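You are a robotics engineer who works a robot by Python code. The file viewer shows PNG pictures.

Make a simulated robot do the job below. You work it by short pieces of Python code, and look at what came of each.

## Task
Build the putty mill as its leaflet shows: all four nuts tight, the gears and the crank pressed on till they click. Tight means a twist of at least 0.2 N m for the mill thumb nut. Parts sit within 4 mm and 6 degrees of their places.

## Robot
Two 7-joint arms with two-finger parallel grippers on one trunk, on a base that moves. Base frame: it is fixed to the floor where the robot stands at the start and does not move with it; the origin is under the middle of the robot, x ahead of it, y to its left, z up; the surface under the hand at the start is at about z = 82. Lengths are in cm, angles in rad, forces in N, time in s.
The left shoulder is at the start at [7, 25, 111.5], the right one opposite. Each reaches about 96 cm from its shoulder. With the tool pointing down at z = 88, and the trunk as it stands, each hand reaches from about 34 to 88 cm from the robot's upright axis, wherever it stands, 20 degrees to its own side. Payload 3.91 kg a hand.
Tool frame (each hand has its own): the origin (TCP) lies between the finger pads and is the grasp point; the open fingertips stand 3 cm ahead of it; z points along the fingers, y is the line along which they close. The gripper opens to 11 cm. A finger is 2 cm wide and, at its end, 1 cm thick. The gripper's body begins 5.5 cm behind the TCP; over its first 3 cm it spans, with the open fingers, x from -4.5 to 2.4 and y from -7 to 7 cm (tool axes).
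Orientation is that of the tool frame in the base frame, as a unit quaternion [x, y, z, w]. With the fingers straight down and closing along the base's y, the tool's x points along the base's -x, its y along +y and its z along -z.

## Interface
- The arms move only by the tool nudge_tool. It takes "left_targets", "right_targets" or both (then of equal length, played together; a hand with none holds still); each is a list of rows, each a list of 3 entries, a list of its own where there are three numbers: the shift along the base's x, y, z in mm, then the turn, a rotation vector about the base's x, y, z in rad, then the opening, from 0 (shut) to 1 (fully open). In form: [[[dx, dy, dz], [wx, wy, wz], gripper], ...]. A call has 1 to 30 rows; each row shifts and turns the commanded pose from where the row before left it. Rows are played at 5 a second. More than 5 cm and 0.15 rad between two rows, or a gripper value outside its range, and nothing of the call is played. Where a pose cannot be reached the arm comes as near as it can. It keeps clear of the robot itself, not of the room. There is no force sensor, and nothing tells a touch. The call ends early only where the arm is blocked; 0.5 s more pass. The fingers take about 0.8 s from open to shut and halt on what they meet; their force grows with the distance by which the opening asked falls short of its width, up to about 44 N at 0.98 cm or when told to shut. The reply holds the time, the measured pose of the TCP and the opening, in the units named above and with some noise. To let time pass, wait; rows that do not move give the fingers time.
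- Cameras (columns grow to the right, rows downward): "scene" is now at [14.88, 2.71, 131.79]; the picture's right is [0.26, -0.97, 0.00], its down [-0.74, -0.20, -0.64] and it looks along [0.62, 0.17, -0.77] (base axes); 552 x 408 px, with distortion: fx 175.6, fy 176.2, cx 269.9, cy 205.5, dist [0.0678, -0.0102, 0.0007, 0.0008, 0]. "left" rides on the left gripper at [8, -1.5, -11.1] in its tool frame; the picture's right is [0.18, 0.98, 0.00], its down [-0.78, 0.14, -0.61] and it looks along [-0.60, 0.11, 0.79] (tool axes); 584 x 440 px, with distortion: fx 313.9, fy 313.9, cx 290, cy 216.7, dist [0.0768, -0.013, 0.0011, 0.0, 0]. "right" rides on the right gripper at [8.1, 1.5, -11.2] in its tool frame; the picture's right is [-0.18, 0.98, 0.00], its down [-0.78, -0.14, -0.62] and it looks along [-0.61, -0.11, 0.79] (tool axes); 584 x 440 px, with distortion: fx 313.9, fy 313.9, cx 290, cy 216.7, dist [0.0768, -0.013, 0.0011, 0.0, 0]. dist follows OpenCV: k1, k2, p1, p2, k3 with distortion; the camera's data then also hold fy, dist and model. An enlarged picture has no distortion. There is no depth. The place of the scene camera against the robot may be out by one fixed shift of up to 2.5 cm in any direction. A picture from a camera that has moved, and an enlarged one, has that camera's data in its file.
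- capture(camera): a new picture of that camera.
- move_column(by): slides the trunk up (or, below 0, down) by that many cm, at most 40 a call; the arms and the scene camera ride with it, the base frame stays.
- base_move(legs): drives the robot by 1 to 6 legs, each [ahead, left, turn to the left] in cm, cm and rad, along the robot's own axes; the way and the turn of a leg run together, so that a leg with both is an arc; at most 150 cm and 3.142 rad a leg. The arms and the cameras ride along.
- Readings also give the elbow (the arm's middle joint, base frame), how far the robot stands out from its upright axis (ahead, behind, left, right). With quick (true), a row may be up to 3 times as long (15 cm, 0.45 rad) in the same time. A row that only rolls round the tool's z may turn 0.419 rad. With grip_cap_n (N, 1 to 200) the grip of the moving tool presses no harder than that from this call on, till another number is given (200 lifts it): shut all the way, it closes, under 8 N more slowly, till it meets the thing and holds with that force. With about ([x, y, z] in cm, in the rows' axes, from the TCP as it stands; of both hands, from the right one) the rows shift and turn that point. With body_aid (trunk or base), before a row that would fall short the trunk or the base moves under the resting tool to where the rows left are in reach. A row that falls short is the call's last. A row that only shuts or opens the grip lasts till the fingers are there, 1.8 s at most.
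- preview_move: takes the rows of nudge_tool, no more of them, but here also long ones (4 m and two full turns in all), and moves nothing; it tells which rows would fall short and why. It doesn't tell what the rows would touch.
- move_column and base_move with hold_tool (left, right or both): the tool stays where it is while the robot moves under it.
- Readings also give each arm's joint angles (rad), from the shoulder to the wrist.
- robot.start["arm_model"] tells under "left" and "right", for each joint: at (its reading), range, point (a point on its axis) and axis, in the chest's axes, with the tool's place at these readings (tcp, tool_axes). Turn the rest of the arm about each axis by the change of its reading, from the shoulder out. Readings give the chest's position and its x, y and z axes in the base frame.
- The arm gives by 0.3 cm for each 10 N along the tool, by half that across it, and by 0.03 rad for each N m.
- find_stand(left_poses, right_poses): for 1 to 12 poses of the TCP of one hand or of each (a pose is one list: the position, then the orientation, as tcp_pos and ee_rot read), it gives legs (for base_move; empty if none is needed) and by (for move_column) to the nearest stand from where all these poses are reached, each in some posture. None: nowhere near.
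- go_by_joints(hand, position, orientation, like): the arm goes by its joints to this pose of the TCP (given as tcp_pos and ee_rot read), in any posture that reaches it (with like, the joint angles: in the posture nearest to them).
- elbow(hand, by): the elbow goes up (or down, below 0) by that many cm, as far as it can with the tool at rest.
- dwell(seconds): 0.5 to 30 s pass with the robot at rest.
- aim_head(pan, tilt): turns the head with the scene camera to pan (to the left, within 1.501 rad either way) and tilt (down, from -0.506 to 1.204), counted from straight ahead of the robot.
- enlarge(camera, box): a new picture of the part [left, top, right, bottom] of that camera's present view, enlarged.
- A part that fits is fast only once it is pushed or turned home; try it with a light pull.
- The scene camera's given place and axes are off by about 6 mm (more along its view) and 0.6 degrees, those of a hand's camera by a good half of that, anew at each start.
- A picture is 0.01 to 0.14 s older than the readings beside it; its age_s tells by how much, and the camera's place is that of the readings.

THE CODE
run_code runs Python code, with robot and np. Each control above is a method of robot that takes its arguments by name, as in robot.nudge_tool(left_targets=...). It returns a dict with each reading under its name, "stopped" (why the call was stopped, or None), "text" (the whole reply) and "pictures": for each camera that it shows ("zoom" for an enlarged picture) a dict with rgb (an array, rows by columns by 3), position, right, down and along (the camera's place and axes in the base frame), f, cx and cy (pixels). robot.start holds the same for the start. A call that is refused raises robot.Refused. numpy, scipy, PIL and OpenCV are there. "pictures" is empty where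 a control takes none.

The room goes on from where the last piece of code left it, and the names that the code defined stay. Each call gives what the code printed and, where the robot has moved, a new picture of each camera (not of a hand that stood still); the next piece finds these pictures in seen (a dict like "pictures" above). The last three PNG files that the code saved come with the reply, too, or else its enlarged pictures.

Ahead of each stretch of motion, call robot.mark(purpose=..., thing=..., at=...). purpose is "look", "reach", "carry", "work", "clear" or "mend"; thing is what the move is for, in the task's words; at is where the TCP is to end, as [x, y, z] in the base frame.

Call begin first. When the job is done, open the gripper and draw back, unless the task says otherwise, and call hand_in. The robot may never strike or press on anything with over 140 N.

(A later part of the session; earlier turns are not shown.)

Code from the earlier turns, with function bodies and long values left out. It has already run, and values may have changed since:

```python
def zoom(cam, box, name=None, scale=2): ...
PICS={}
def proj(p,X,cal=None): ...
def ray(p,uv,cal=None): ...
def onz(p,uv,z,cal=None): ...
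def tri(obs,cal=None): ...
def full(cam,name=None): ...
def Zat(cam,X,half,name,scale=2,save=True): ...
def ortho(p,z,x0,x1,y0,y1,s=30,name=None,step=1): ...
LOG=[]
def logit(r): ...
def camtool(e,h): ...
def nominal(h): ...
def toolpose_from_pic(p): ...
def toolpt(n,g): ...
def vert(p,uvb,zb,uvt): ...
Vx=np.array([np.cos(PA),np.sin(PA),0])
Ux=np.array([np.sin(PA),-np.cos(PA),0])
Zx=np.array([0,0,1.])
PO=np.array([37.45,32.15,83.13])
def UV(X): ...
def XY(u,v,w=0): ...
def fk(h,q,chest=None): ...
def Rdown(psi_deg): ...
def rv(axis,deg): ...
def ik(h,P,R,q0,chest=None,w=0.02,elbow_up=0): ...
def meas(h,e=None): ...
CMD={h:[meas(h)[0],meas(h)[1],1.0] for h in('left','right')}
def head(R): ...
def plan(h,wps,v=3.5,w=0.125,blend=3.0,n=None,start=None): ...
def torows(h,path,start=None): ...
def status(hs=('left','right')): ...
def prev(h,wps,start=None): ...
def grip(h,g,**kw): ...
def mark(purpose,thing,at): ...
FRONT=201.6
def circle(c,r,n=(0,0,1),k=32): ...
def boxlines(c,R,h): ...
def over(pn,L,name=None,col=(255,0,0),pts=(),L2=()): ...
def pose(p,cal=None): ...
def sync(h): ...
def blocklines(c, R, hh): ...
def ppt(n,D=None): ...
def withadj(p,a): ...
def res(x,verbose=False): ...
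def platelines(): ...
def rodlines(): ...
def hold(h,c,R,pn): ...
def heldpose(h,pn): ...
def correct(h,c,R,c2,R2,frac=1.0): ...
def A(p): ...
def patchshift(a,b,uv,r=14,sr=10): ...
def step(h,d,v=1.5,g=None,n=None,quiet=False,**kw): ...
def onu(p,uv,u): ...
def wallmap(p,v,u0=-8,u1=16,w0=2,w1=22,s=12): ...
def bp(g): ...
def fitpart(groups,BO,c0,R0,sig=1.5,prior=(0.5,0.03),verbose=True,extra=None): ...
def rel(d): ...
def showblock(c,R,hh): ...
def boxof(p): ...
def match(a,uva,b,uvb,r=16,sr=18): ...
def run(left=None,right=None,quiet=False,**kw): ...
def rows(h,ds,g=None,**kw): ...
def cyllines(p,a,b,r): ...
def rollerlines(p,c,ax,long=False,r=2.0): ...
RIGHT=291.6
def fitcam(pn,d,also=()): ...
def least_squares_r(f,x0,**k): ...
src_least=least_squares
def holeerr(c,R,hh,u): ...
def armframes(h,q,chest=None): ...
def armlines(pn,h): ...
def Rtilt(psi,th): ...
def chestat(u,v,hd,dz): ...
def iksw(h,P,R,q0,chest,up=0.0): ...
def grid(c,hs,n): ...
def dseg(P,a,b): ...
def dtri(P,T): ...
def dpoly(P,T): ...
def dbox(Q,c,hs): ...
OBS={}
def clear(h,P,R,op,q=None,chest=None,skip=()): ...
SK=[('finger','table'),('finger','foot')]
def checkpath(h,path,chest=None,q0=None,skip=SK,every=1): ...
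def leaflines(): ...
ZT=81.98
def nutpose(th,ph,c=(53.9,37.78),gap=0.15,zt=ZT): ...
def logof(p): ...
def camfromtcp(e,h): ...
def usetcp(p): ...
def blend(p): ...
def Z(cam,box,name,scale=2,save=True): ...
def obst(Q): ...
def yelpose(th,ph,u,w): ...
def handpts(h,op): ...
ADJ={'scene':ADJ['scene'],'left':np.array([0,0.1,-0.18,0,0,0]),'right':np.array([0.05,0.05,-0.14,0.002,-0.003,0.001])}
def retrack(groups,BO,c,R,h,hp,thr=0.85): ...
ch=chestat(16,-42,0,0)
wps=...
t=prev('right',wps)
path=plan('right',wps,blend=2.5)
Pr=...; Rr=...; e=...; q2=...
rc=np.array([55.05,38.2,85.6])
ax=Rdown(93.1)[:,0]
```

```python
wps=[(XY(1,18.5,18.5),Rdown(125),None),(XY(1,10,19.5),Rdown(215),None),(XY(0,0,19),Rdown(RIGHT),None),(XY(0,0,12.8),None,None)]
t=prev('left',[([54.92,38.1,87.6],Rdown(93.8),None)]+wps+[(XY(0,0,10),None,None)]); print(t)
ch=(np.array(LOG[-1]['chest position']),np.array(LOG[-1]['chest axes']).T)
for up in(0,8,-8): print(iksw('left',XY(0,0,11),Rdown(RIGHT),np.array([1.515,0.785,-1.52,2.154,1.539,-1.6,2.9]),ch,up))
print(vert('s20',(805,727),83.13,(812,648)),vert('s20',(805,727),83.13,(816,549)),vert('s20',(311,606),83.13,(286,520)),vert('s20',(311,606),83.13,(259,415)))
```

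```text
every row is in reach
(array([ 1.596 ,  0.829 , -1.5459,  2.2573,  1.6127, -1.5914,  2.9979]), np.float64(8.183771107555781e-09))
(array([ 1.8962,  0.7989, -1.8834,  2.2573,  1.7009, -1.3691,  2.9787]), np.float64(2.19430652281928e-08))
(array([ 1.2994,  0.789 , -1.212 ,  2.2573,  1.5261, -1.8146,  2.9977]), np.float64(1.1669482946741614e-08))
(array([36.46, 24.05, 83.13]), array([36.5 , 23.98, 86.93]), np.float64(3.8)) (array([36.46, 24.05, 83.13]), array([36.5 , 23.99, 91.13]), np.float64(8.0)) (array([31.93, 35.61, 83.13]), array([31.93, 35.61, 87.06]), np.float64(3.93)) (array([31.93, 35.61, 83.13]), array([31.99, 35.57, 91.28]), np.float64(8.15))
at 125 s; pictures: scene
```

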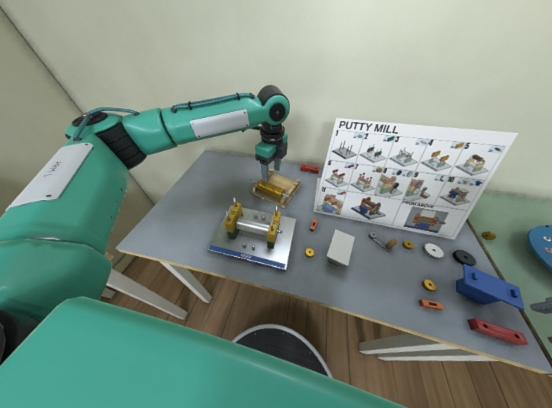

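```python
run(left=plan('left',[([54.95,38.08,87.6],Rdown(93.8),0.55)],v=2.5))
grip('left',0.0)
if LOG[-1]['left_gripper_width']>3.6:
    mark('carry','grooved roller',XY(0,0,10.2))
    wps=[(CMD['left'][0]+[0,0,6],None,None),(XY(1,17,18.5),Rdown(125),None),(XY(1,9,19.5),Rdown(215),None),(XY(0,0,19),Rdown(RIGHT),None),(XY(0,0,12.9),None,None)]
    run(left=plan('left',wps,blend=2.5))
    ADJ['left']=np.array([0,0.1,-0.18,0,0,0])
    A(Z('left',[110,0,470,270],'l14',save=False)); A(Zat('scene',XY(0,0,9),11,'s21',save=False))
    R,P=toolpose_from_pic(PICS['l14']); c=P+2.05*R[:,2]+ADJ['left'][:3]
    over('l14',rollerlines('l14',c,R[:,0],True)); over('s21',rollerlines('s21',c,R[:,0],True),L2=[circle(ppt(n),.2) for n in('tFL','tFR','tBR','tBL')]); print(UV(c))
```

```text
left t 126.3 P [55.1  38.26 87.47] UV [ 0.82 18.66  4.34] head 93.8 err [ 0.15  0.18 -0.13] [0.001 0.004 0.   ] w 6.13 q [1.421, 0.62, -1.48, 1.665, 1.45, -1.587, -0.845] elb [24.43, 59.4, 106.26]
left t 127.5 P [54.99 38.33 87.51] UV [ 0.71 18.58  4.38] head 94.0 err [ 0.04  0.25 -0.09] [-0.005 -0.006  0.003] w 3.91 q [1.417, 0.627, -1.477, 1.674, 1.447, -1.578, -0.843] elb [24.02, 59.29, 106.43]
left t 135.1 P [37.49 32.67 96.07] UV [-0.47  0.23 12.94] head 291.4 err [0.04 0.52 0.04] [ 0.     0.007 -0.003] w 3.91 q [1.634, 0.827, -1.517, 2.257, 1.67, -1.623, 3.0] elb [17.17, 63.39, 113.11]
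[-0.47  0.32 10.66]
at 135 s; pictures: scene, left, l14.png, s21.png
```

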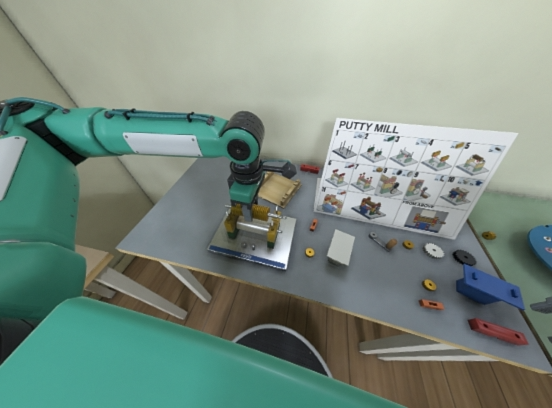

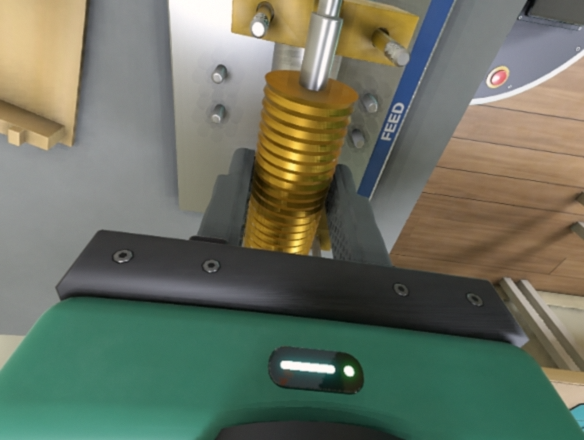

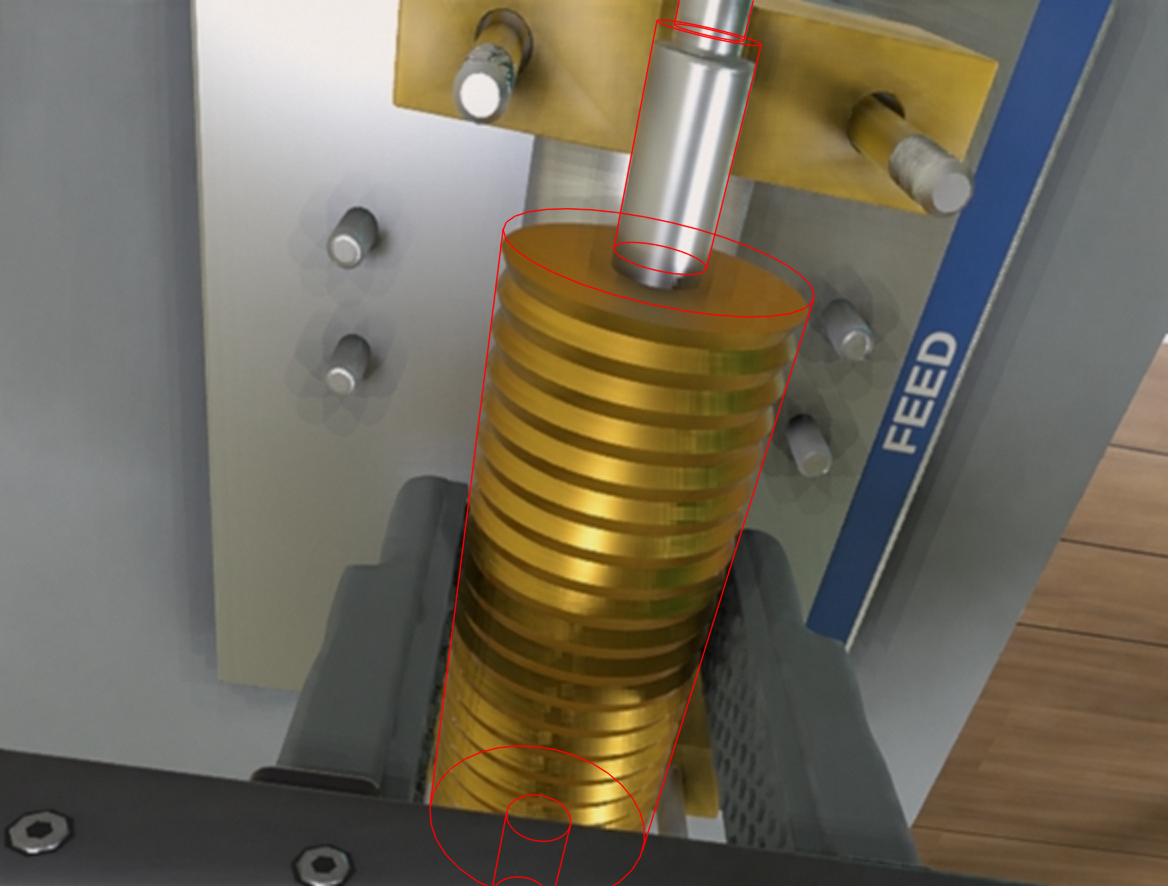

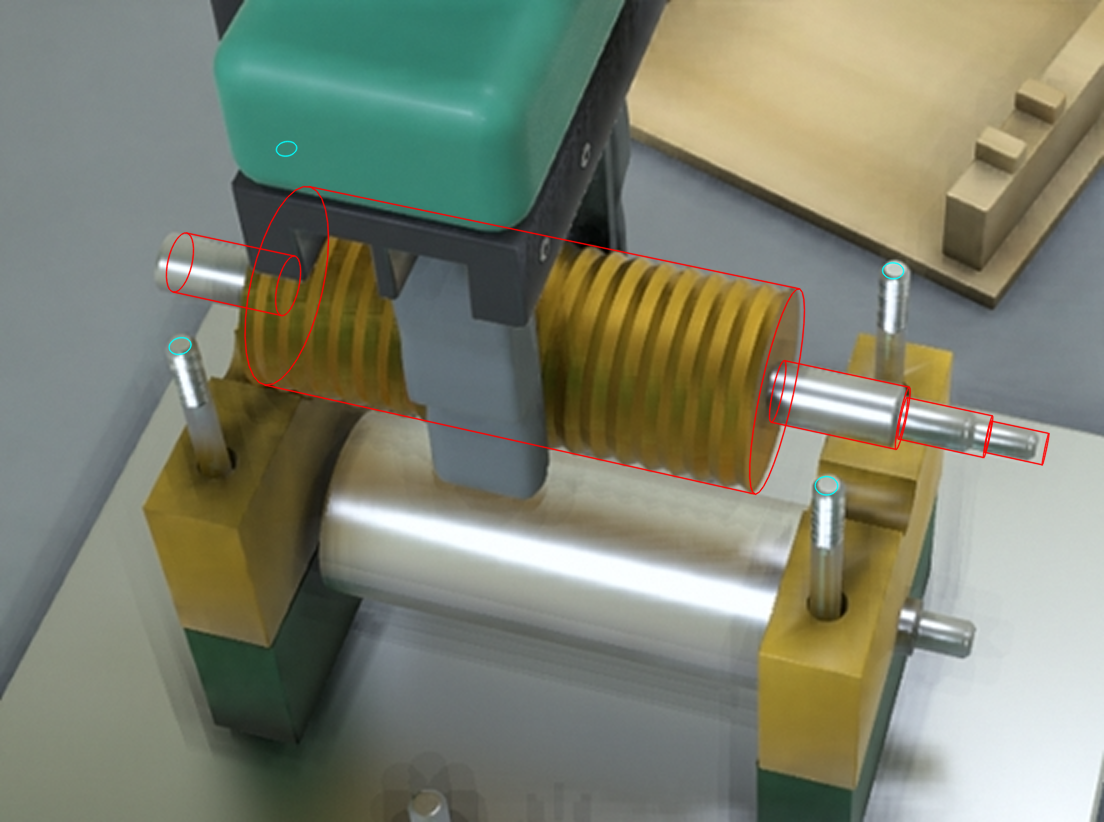

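```python
hold('left',c-0.2*R[:,0],R,'l14')
D14={'tFR':(951,191),'tBR':(480,95),'pBR':(345,249),'pBL':(342,379),'pFR':(856,345),'pFL':(816,461)}
fitcam('l14',D14); c,R=heldpose('left','l14'); print(UV(c),head(R),rel(R[:,0]))
print('right yellow inner',[UV(onz('l14',uv,83.13+8.1)) for uv in[(394,104),(925,213),(998,63)]],'left',[UV(onz('s21',uv,83.13+8.1)) for uv in[(144,510),(244,532)]],'right',[UV(onz('s21',uv,83.13+8.1)) for uv in[(760,652),(866,677)]])
d=XY(0,0.05,10.45)-c; print(rel(d))
rows('left',[d*0.6,d*0.4])
G2,_,c,R,hp=retrack([{'l14':D14}],{},c,R,'left','l14'); c,R=heldpose('left',hp); print(UV(c),head(R),rel(R[:,0]))
A(Zat('scene',XY(0,0,9),11,'s21',save=False)); over('s21',rollerlines('s21',c,R[:,0],True),L2=[circle(ppt(n),.2) for n in('tFL','tFR','tBR','tBL')])
```

```text
l14 adj [-0.     0.011 -0.115  0.     0.002  0.004] res [[-1.0, 0.0], [1.0, -0.0], [0.0, -0.0], [-2.0, 1.0], [1.0, -1.0], [0.0, 0.0]]
[-0.6   0.22 10.74] 291.5912481321894 [ 1.    -0.    -0.004]
right yellow inner [array([5.26, 3.96, 8.1 ]), array([ 5.24, -3.81,  8.1 ]), array([ 7.21, -4.06,  8.1 ])] left [array([-7.19, -3.83,  8.1 ]), array([-5.1 , -3.81,  8.1 ])] right [array([ 5.3 , -3.86,  8.1 ]), array([ 7.35, -3.88,  8.1 ])]
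[ 0.595 -0.175 -0.285]
left t 135.9 P [37.64 31.73 95.74] UV [ 0.46  0.02 12.61] head 291.4 err [ 0.13  0.2  -0.  ] [ 0.     0.007 -0.003] w 3.91 q [1.712, 0.81, -1.625, 2.258, 1.682, -1.55, 3.012] elb [18.05, 63.17, 115.55]
lost [('l14', 'pFR'), ('l14', 'pFL')]
[ 0.08  0.05 10.42] 291.429540098261 [ 1.    -0.003 -0.007]
at 136 s; pictures: scene, left, s21.png
```

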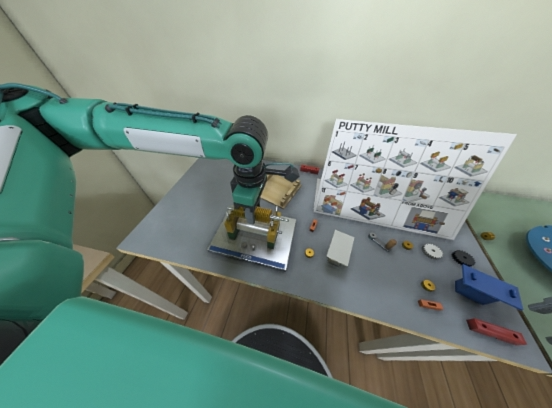

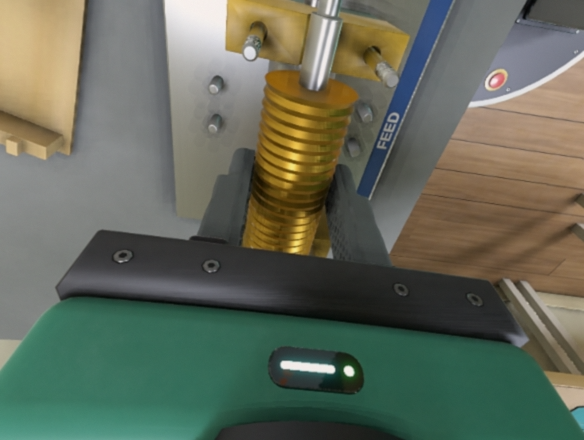

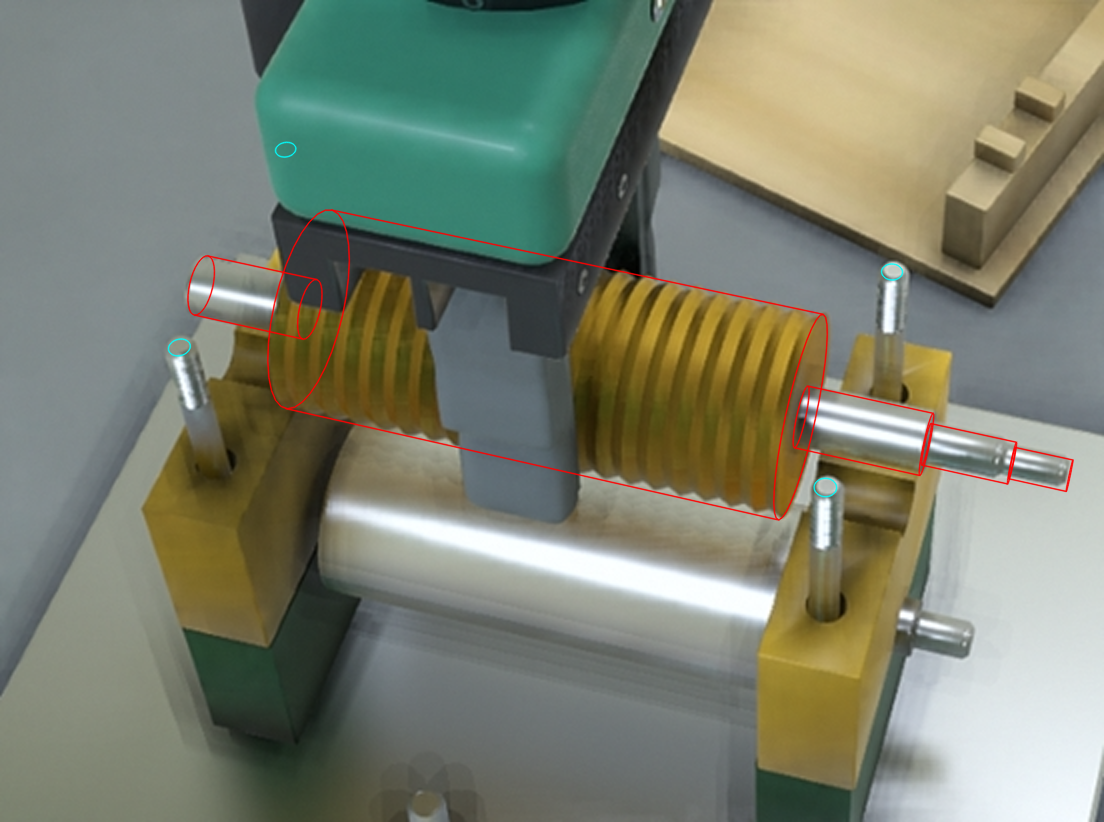

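```python
a=full('left')
rows('left',[-0.4*Zx,-0.6*Zx])
b=full('left'); sh=patchshift(a,b,(312,92)); print(sh)
if abs(sh[0]).max()<0.6 and meas('left')[0][2]-CMD['left'][0][2]<0.2:
    rows('left',[-0.6*Zx,-0.5*Zx,-0.25*Zx])
    b=full('left'); print(patchshift(a,b,(312,92)))
    mark('clear','grooved roller',CMD['left'][0]+[0,0,9])
    grip('left',0.52)
A(Zat('scene',XY(0,0,8),11,'s21',save=False)); over('s21',rollerlines('s21',XY(0.05,0.05,8.1),Ux,True))
```

```text
left t 136.6 P [37.54 31.86 94.96] UV [ 0.3  -0.02 11.83] head 291.4 err [0.03 0.33 0.22] [ 0.     0.007 -0.003] w 3.91 q [1.73, 0.808, -1.674, 2.262, 1.667, -1.513, 3.012] elb [17.71, 63.02, 116.06]
(array([-0.  , -0.04], dtype=float32), 1.0)
at 137 s; pictures: scene, left, s21.png
```

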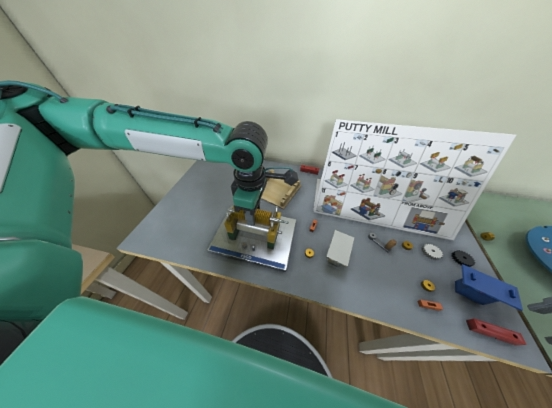

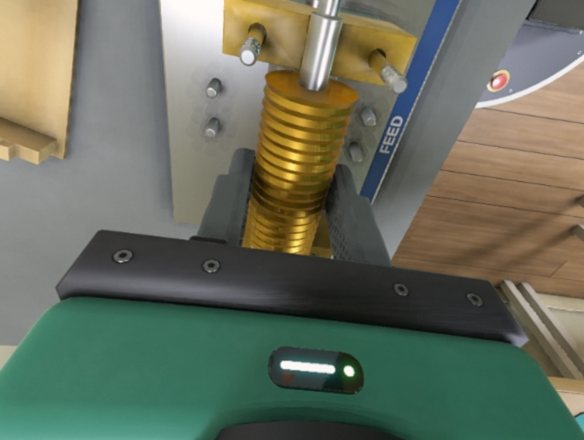

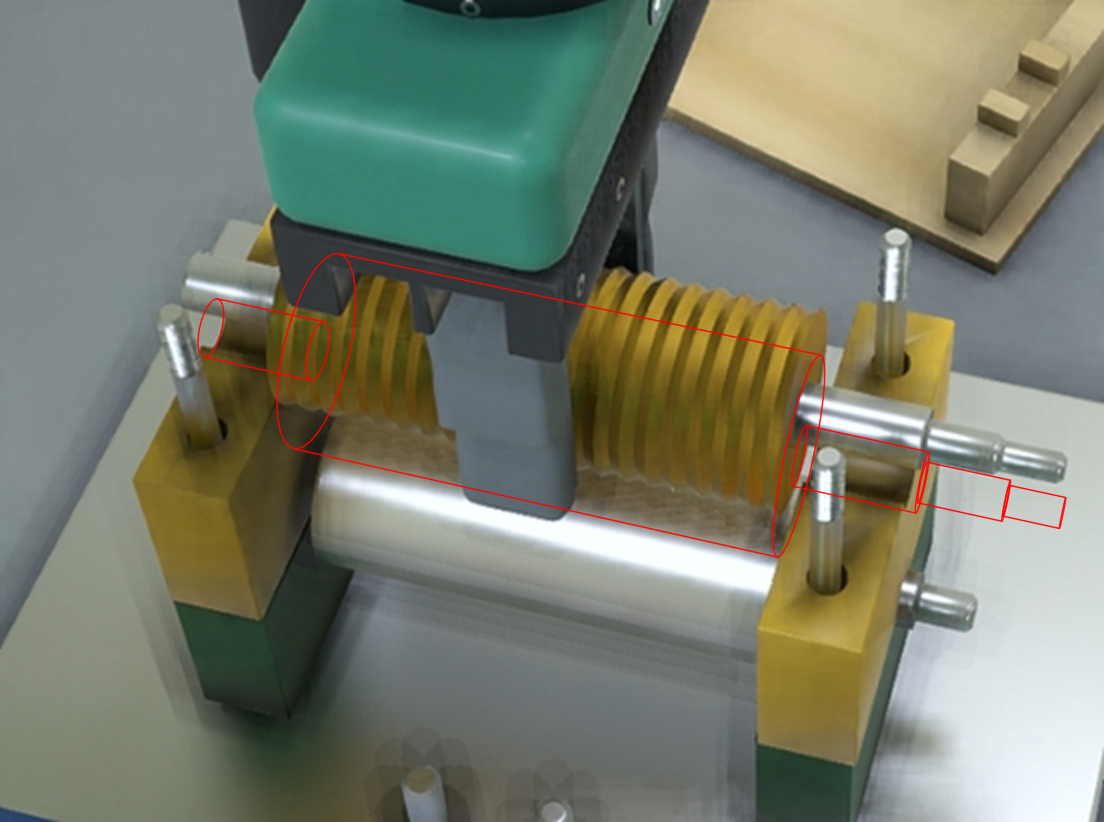

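```python
rows('left',[-0.6*Zx+0.05*Ux,-0.5*Zx,-0.3*Zx])
b=full('left'); print(patchshift(a,b,(312,92)))
mark('clear','grooved roller',CMD['left'][0]+[0,0,9])
grip('left',0.52)
A(Zat('scene',XY(0,0,8),11,'s21',save=False)); over('s21',rollerlines('s21',XY(0.05,0.05,8.1),Ux,True))
```

```text
left t 137.6 P [37.57 31.69 93.68] UV [ 0.47 -0.06 10.55] head 291.4 err [0.05 0.2  0.34] [ 0.002  0.006 -0.003] w 3.91 q [1.829, 0.789, -1.813, 2.262, 1.677, -1.417, 3.009] elb [17.73, 62.68, 118.47]
(array([-0.03, -0.06], dtype=float32), 0.99)
left t 138.1 P [37.55 31.73 93.41] UV [ 0.43 -0.06 10.28] head 291.4 err [0.03 0.24 0.07] [-0.002  0.004 -0.003] w 5.73 q [1.824, 0.794, -1.813, 2.265, 1.672, -1.41, 3.009] elb [18.13, 62.57, 118.13]
at 138 s; pictures: scene, left, s21.png
```

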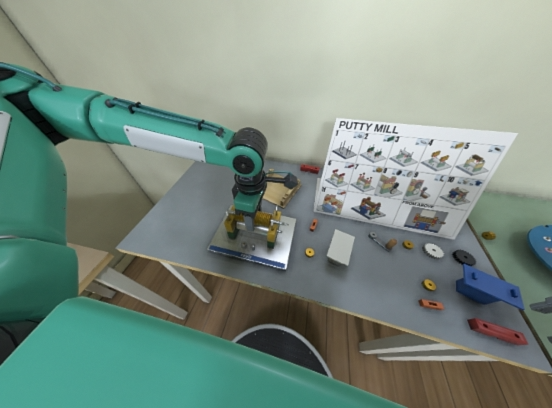

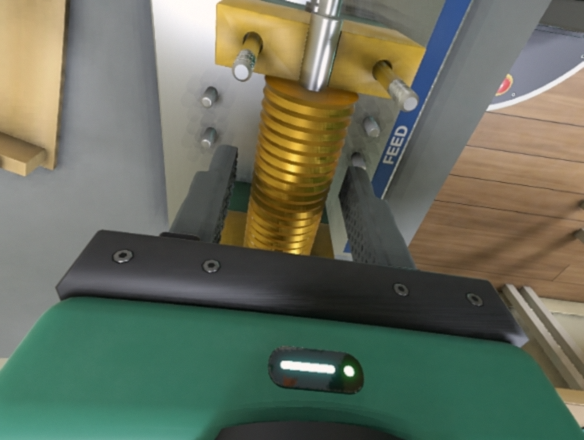

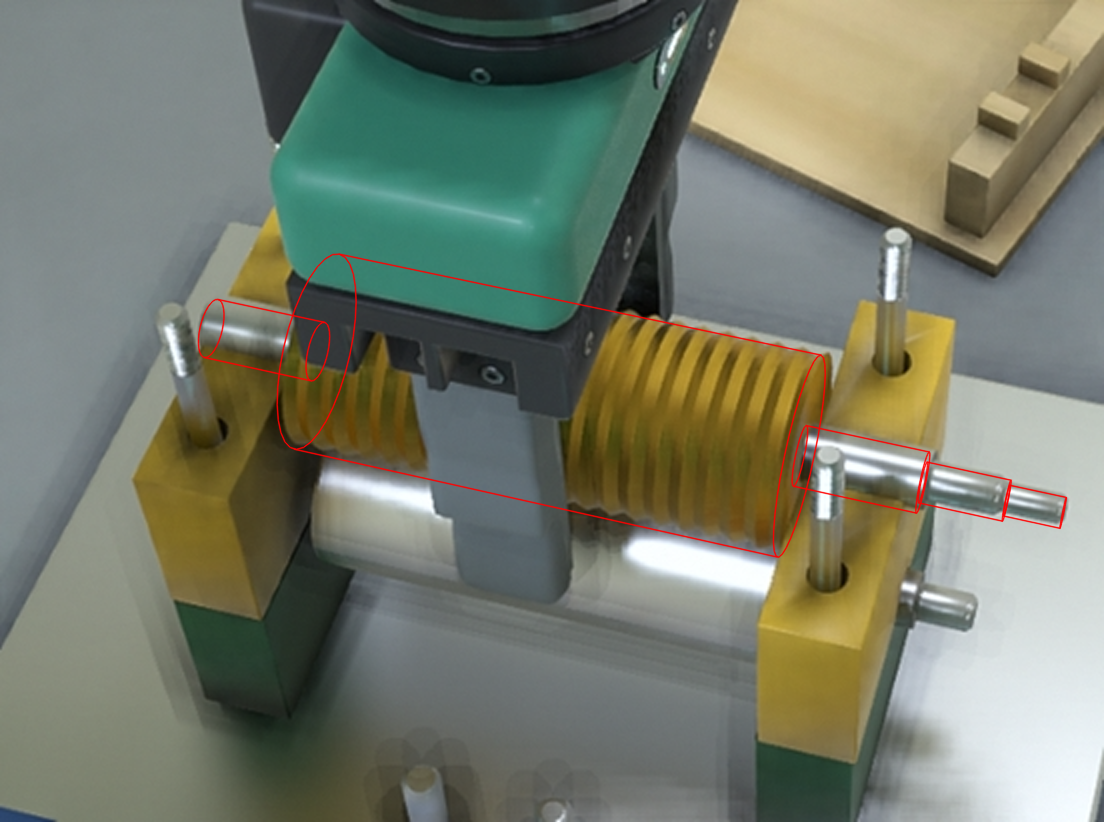

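```python
least_squares=src_least
SH=np.array([-0.2,0.0,0]); OBS['cradle']=([2,21,0.5],[8.5,8,1.7])
r2a,r2b=onz('l8',(1059,576),ZT+2.1),onz('l8',(1022,729),ZT+2.1); print('red2',UV(r2a),UV(r2b),np.linalg.norm(r2a-r2b))
r2c=(r2a+r2b)/2; ps2=np.degrees(np.arctan2(*(r2a-r2b)[1::-1])); print(ps2)
ch=(np.array(LOG[-1]['chest position']),np.array(LOG[-1]['chest axes']).T)
def redpose(roll,gap=0.45,off=3.1):
    Rb=Rdown(ps2); R=rv(Rb[:,0],-roll)@Rb; p=r2c+off*Rb[:,0]; p[2]=ZT+1.1; return p-(3-(1.1-gap))*R[:,2],R
for roll in(9,11,13):
    Pr,Rr=redpose(roll); q2,e=iksw('left',Pr,Rr,np.array([1.5,0.3,-1.45,0.9,1.5,-1.5,-1.]),ch); print(roll,rel(Rr[:,2]),round(e,2),q2,clear('left',Pr,Rr,3.8,q2,ch,SK)[:4])
Pr,Rr=redpose(12)
wps=[(CMD['left'][0]+[0,0,7],None,None),(XY(0,14,18),Rdown(195),0.45),(XY(5,29,13),Rdown(120),None),(Pr-6.5*Rr[:,2]-1.0*Ux,Rr,0.38)]
path=plan('left',wps,blend=2.5); checkpath('left',path[4:]); print(prev('left',wps+[(Pr,None,None)]))
```

```text
red2 [10.94 37.56  0.95] [16.12 37.18  0.95] 5.195100737513683
107.42067946986673
9 [ 0.011  0.156 -0.988] 0.0 [ 1.4805  0.1211 -1.6067  0.7862  1.453  -1.3443 -0.9631] [(0.14, 'body', 'wall'), (1.27, 'finger', 'wall'), (2.84, 'wrist', 'wall'), (2.89, 'neck', 'wall')]
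11 [ 0.014  0.19  -0.982] 0.0 [ 1.4787  0.1445 -1.6073  0.839   1.4233 -1.3175 -0.9277] [(0.44, 'body', 'wall'), (1.36, 'finger', 'wall'), (3.35, 'neck', 'wall'), (3.42, 'wrist', 'leaf')]
13 [ 0.016  0.224 -0.974] 0.0 [ 1.4765  0.166  -1.6082  0.8878  1.3922 -1.2916 -0.8934] [(0.74, 'body', 'wall'), (1.37, 'finger', 'wall'), (3.16, 'wrist', 'leaf'), (3.8, 'neck', 'wall')]
worst [((1.94, 'body', 'wall'), 26, np.float64(0.0), [1.56, 0.23, -1.57, 0.99, 1.43, -1.4, -0.87]), ((2.04, 'finger', 'mill'), 0, np.float64(0.0), [1.7, 0.8, -1.48, 2.17, 1.75, -1.67, 2.7]), ((2.09, 'finger', 'mill'), 1, np.float64(0.0), [1.7, 0.79, -1.48, 2.14, 1.75, -1.67, 2.55])] max ik err 0.0 end q [1.56, 0.23, -1.57, 0.99, 1.43, -1.4, -0.87]
every row is in reach
at 138 s; pictures: scene
```

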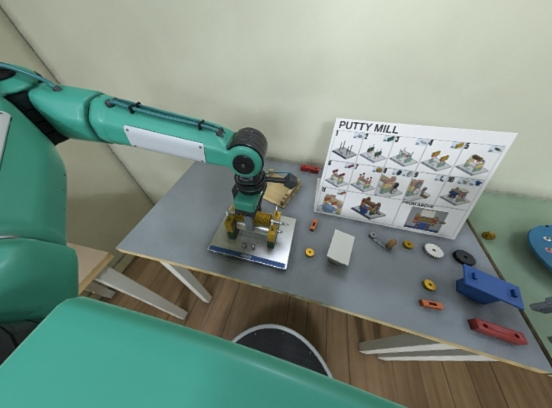

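```python
def redpose(lean,gap=0.4):
    R=Rtilt(ps2+90,-lean); p=r2c.copy(); p[2]=ZT+1.1; return p-(3-(1.1-gap)+0.1)*R[:,2],R
for lean in(5,8,11):
    Pr,Rr=redpose(lean); q2,e=iksw('left',Pr,Rr,np.array([1.5,0.3,-1.45,0.9,1.5,-1.5,0.5]),ch); print(lean,rel(Rr[:,2]),round(e,2),q2,clear('left',Pr,Rr,10,q2,ch,SK)[:5])
Pr,Rr=redpose(7)
wps=[(CMD['left'][0]+[0,0,7],None,None),(XY(0,14,18),Rdown(235),0.7),(XY(5,33,13),Rr,0.9),(Pr+5.5*Zx-1.0*Ux,None,0.92)]
path=plan('left',wps,blend=2.5); checkpath('left',path[4:]+[(Pr+k*(5.5*Zx-Ux),Rr,0.92) for k in(.6,.3,0)]); print(prev('left',wps+[(Pr,None,None)]))
```

```text
5 [ 0.006  0.087 -0.996] 0.0 [ 1.484  -0.0024 -1.6112  0.6062  1.5116 -1.4014  0.5421] [(0.79, 'body', 'wall'), (1.67, 'wrist', 'wall'), (1.7, 'cam', 'leaf'), (2.2, 'neck', 'wall'), (2.57, 'fore', 'leaf')]
8 [ 0.01   0.139 -0.99 ] 0.0 [ 1.4824  0.043  -1.6105  0.708   1.4692 -1.3597  0.605 ] [(1.31, 'body', 'wall'), (1.51, 'cam', 'leaf'), (1.86, 'wrist', 'leaf'), (2.59, 'fore', 'leaf'), (2.71, 'wrist', 'wall')]
11 [ 0.014  0.19  -0.982] 0.0 [ 1.48    0.0809 -1.6111  0.7941  1.4238 -1.3201  0.662 ] [(1.16, 'wrist', 'leaf'), (1.41, 'cam', 'leaf'), (1.83, 'body', 'wall'), (2.67, 'fore', 'leaf'), (3.1, 'finger', 'wall')]
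worst [((1.14, 'body', 'wall'), 16, np.float64(0.0), [1.55, 0.07, -1.58, 0.73, 1.5, -1.45, 0.59]), ((1.14, 'body', 'wall'), 17, np.float64(0.0), [1.52, 0.05, -1.59, 0.71, 1.49, -1.42, 0.59]), ((1.14, 'body', 'wall'), 18, np.float64(0.0), [1.5, 0.04, -1.6, 0.7, 1.49, -1.4, 0.59])] max ik err 0.0 end q [1.48, 0.03, -1.61, 0.68, 1.48, -1.37, 0.58]
every row is in reach
at 138 s; pictures: scene
```

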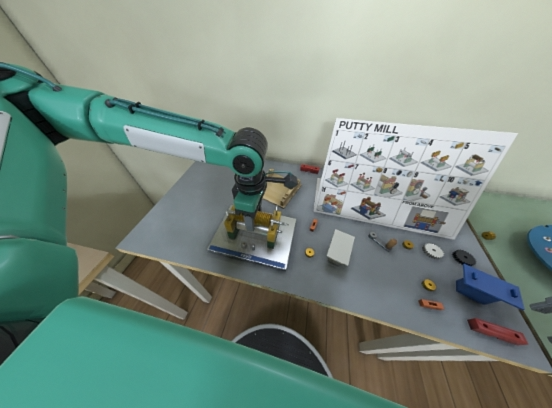

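```python
Pr,Rr=redpose(8)
mark('reach','red cap',Pr)
wps=[(CMD['left'][0]+[0,0,7],None,None),(XY(0,14,18),Rdown(235),0.7),(XY(5,33,13),Rr,0.9),(Pr+5.0*Zx-1.2*Ux,None,0.92)]
run(left=plan('left',wps,blend=2.5))
Z('left',[60,0,520,300],'l15')
Z('right',[200,0,560,200],'r15b',save=False)
h1,h2=onz('r15',(267,275),ZT+2.1),onz('r15',(311,509),ZT+2.1); r1=(h1+h2)/2; ps=np.degrees(np.arctan2(*(h1-h2)[1::-1])); print(r1,UV(r1),ps,np.linalg.norm(h1-h2))
Rg=Rdown(ps); Pg=r1-3.05*Rg[:,0]; Pg[2]=ZT+0.4+3
mark('reach','red cap',Pg)
run(right=plan('right',[(Pg+[0,0,4],Rg,0.33),(Pg,None,None)],v=2.5,blend=1))
grip('right',0.0)
Z('right',[140,0,420,230],'r16')
```

```text
left t 142.9 P [76.24 34.62 90.42] UV [11.98 36.98  7.29] head 197.5 err [-0.17  0.28 -0.04] [0.002 0.006 0.002] w 10.05 q [1.587, 0.099, -1.686, 0.805, 1.576, -1.388, 0.641] elb [37.51, 43.38, 112.07]
[ 50.1509 -25.1833  84.08  ] [57.98 -9.3   0.95] 108.93031849866773 5.208395913299965
right t 145.4 P [ 50.98 -28.02  85.47] UV [60.93 -9.57  2.34] head 108.8 err [-0.16  0.05  0.09] [ 0.001  0.002 -0.002] w 3.69 q [1.946, 1.763, -2.142, 2.37, -1.768, 1.478, -0.885] elb [29.66, -57.99, 108.24]
right t 146.4 P [ 51.02 -28.    85.44] UV [60.92 -9.53  2.31] head 108.8 err [-0.12  0.07  0.06] [ 0.003  0.    -0.002] w 1.92 q [1.946, 1.761, -2.143, 2.368, -1.766, 1.477, -0.887] elb [29.66, -57.99, 108.24]
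at 146 s; pictures: scene, right, left, l15.png, r16.png
```

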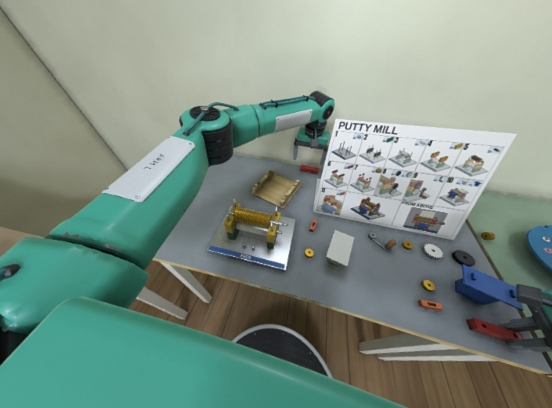

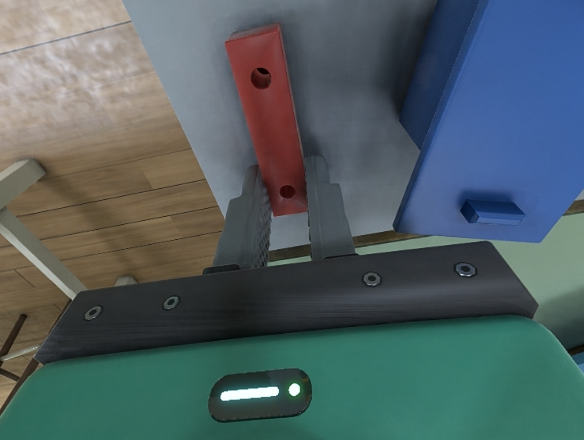

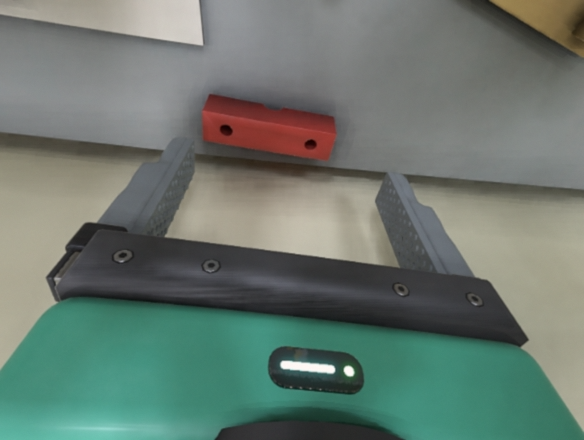

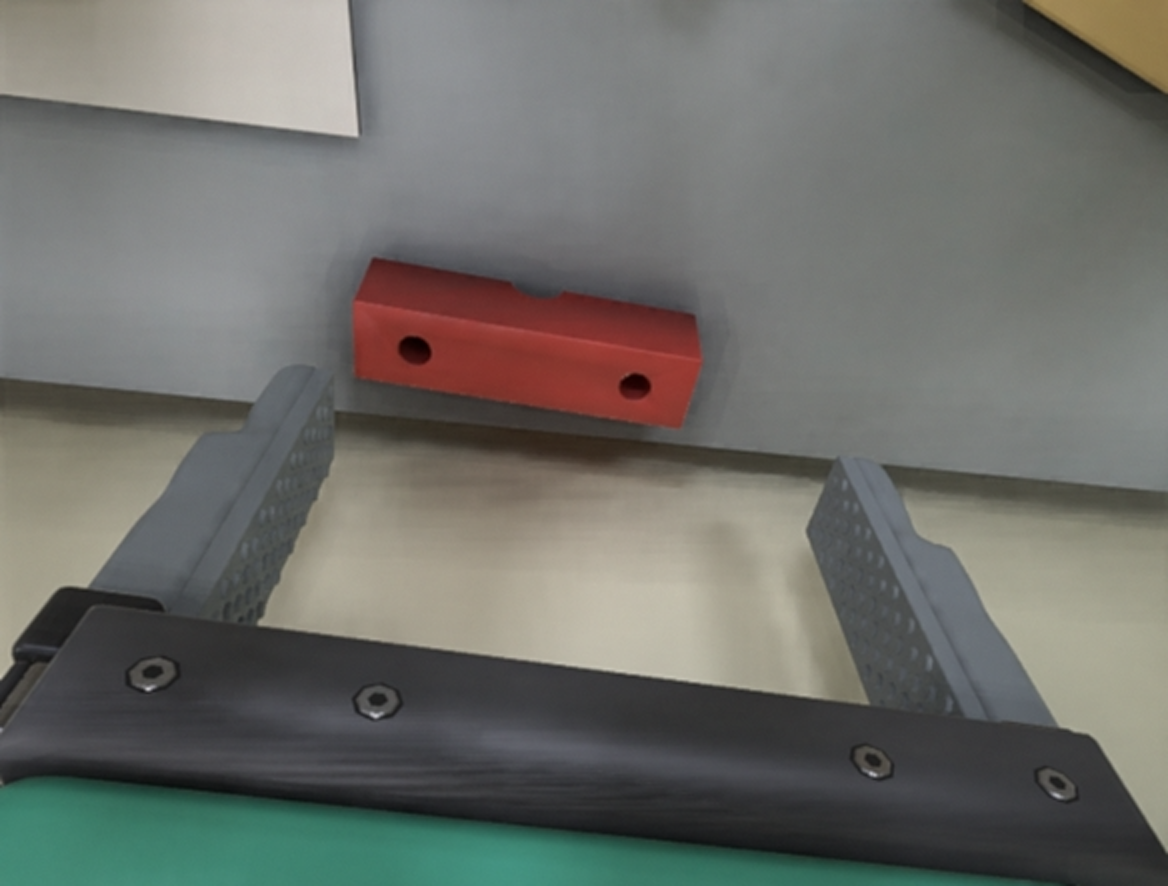

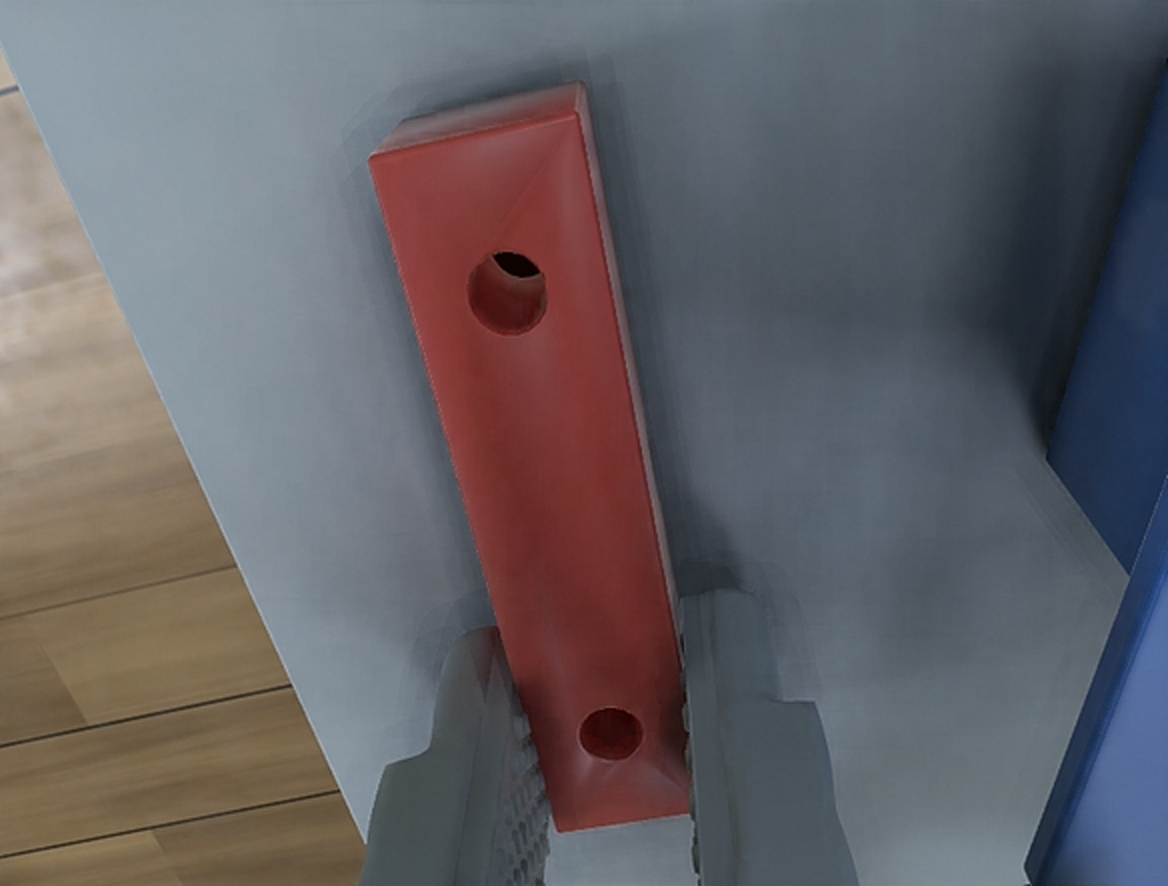

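```python
r2a,r2b=onz('l15',(635,386),ZT+2.1),onz('l15',(415,350),ZT+2.1); r2c=(r2a+r2b)/2; ps2=np.degrees(np.arctan2(*(r2a-r2b)[1::-1])); print(UV(r2c),ps2,np.linalg.norm(r2a-r2b),'edge',UV(onz('l15',(600,438),ZT)),'foot',UV(onz('l15',(360,136),ZT+.3)))
Pr,Rr=redpose(8); sync('left')
mark('reach','red cap',Pr)
run(left=plan('left',[(Pr+2.2*Zx,Rr,0.9),(Pr,None,None)],v=1.5,blend=1))
grip('left',0.0)
Z('left',[130,60,450,260],'l16')
P0,R0=meas('right'); RL=(R0.T@((onz('r16',(508,293),ZT+2.1)+onz('r16',(611,733),ZT+2.1))/2-P0),np.eye(3)); print(RL[0])
Rp=Rdown(FRONT); Pp=XY(6.25,0,12.08+0.15+0.6+2.1)-Rp@RL[0]
mark('carry','red cap',Pp-[0,0,4.7])
P=CMD['right'][0]
run(right=plan('right',[([P[0],P[1],96],None,None),(XY(42,-2,17.5),Rdown(135),None),(Pp+XY(5,0,1.5)-PO,Rdown(198),None),(Pp,Rp,None)]))
ADJ['right']=np.array([0.05,0.05,-0.14,0.002,-0.003,0.001])
A(Z('right',[215,0,575,270],'r17')); A(Zat('scene',XY(3,0,11),10.5,'s22'))
```

```text
[13.43 37.54  0.95] 107.76330533473916 5.189277066221038 edge [11.31 40.87 -1.15] foot [17.31 33.48 -0.85]
left t 149.0 P [77.   33.49 85.48] UV [13.31 37.27  2.35] head 197.4 err [0.02 0.11 0.02] [ 0.002 -0.004 -0.006] w 9.96 q [1.527, 0.044, -1.723, 0.719, 1.574, -1.316, 0.618] elb [38.66, 41.59, 109.32]
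left t 150.0 P [77.16 33.48 85.57] UV [13.38 37.41  2.44] head 197.5 err [0.18 0.1  0.11] [ 0.003 -0.002 -0.004] w 7.91 q [1.527, 0.042, -1.723, 0.717, 1.573, -1.319, 0.616] elb [38.55, 41.3, 109.4]
[2.8321 0.0959 1.368 ]
right t 155.5 P [42.63 27.4  99.45] UV [ 6.32  3.07 16.32] head 201.3 err [0.21 0.11 0.02] [-0.002 -0.    -0.005] w 1.91 q [1.878, 0.087, -1.693, 1.754, -1.288, 1.429, -1.508] elb [55.8, -6.97, 122.91]
at 156 s; pictures: scene, right, left, l16.png, r17.png, s22.png
```

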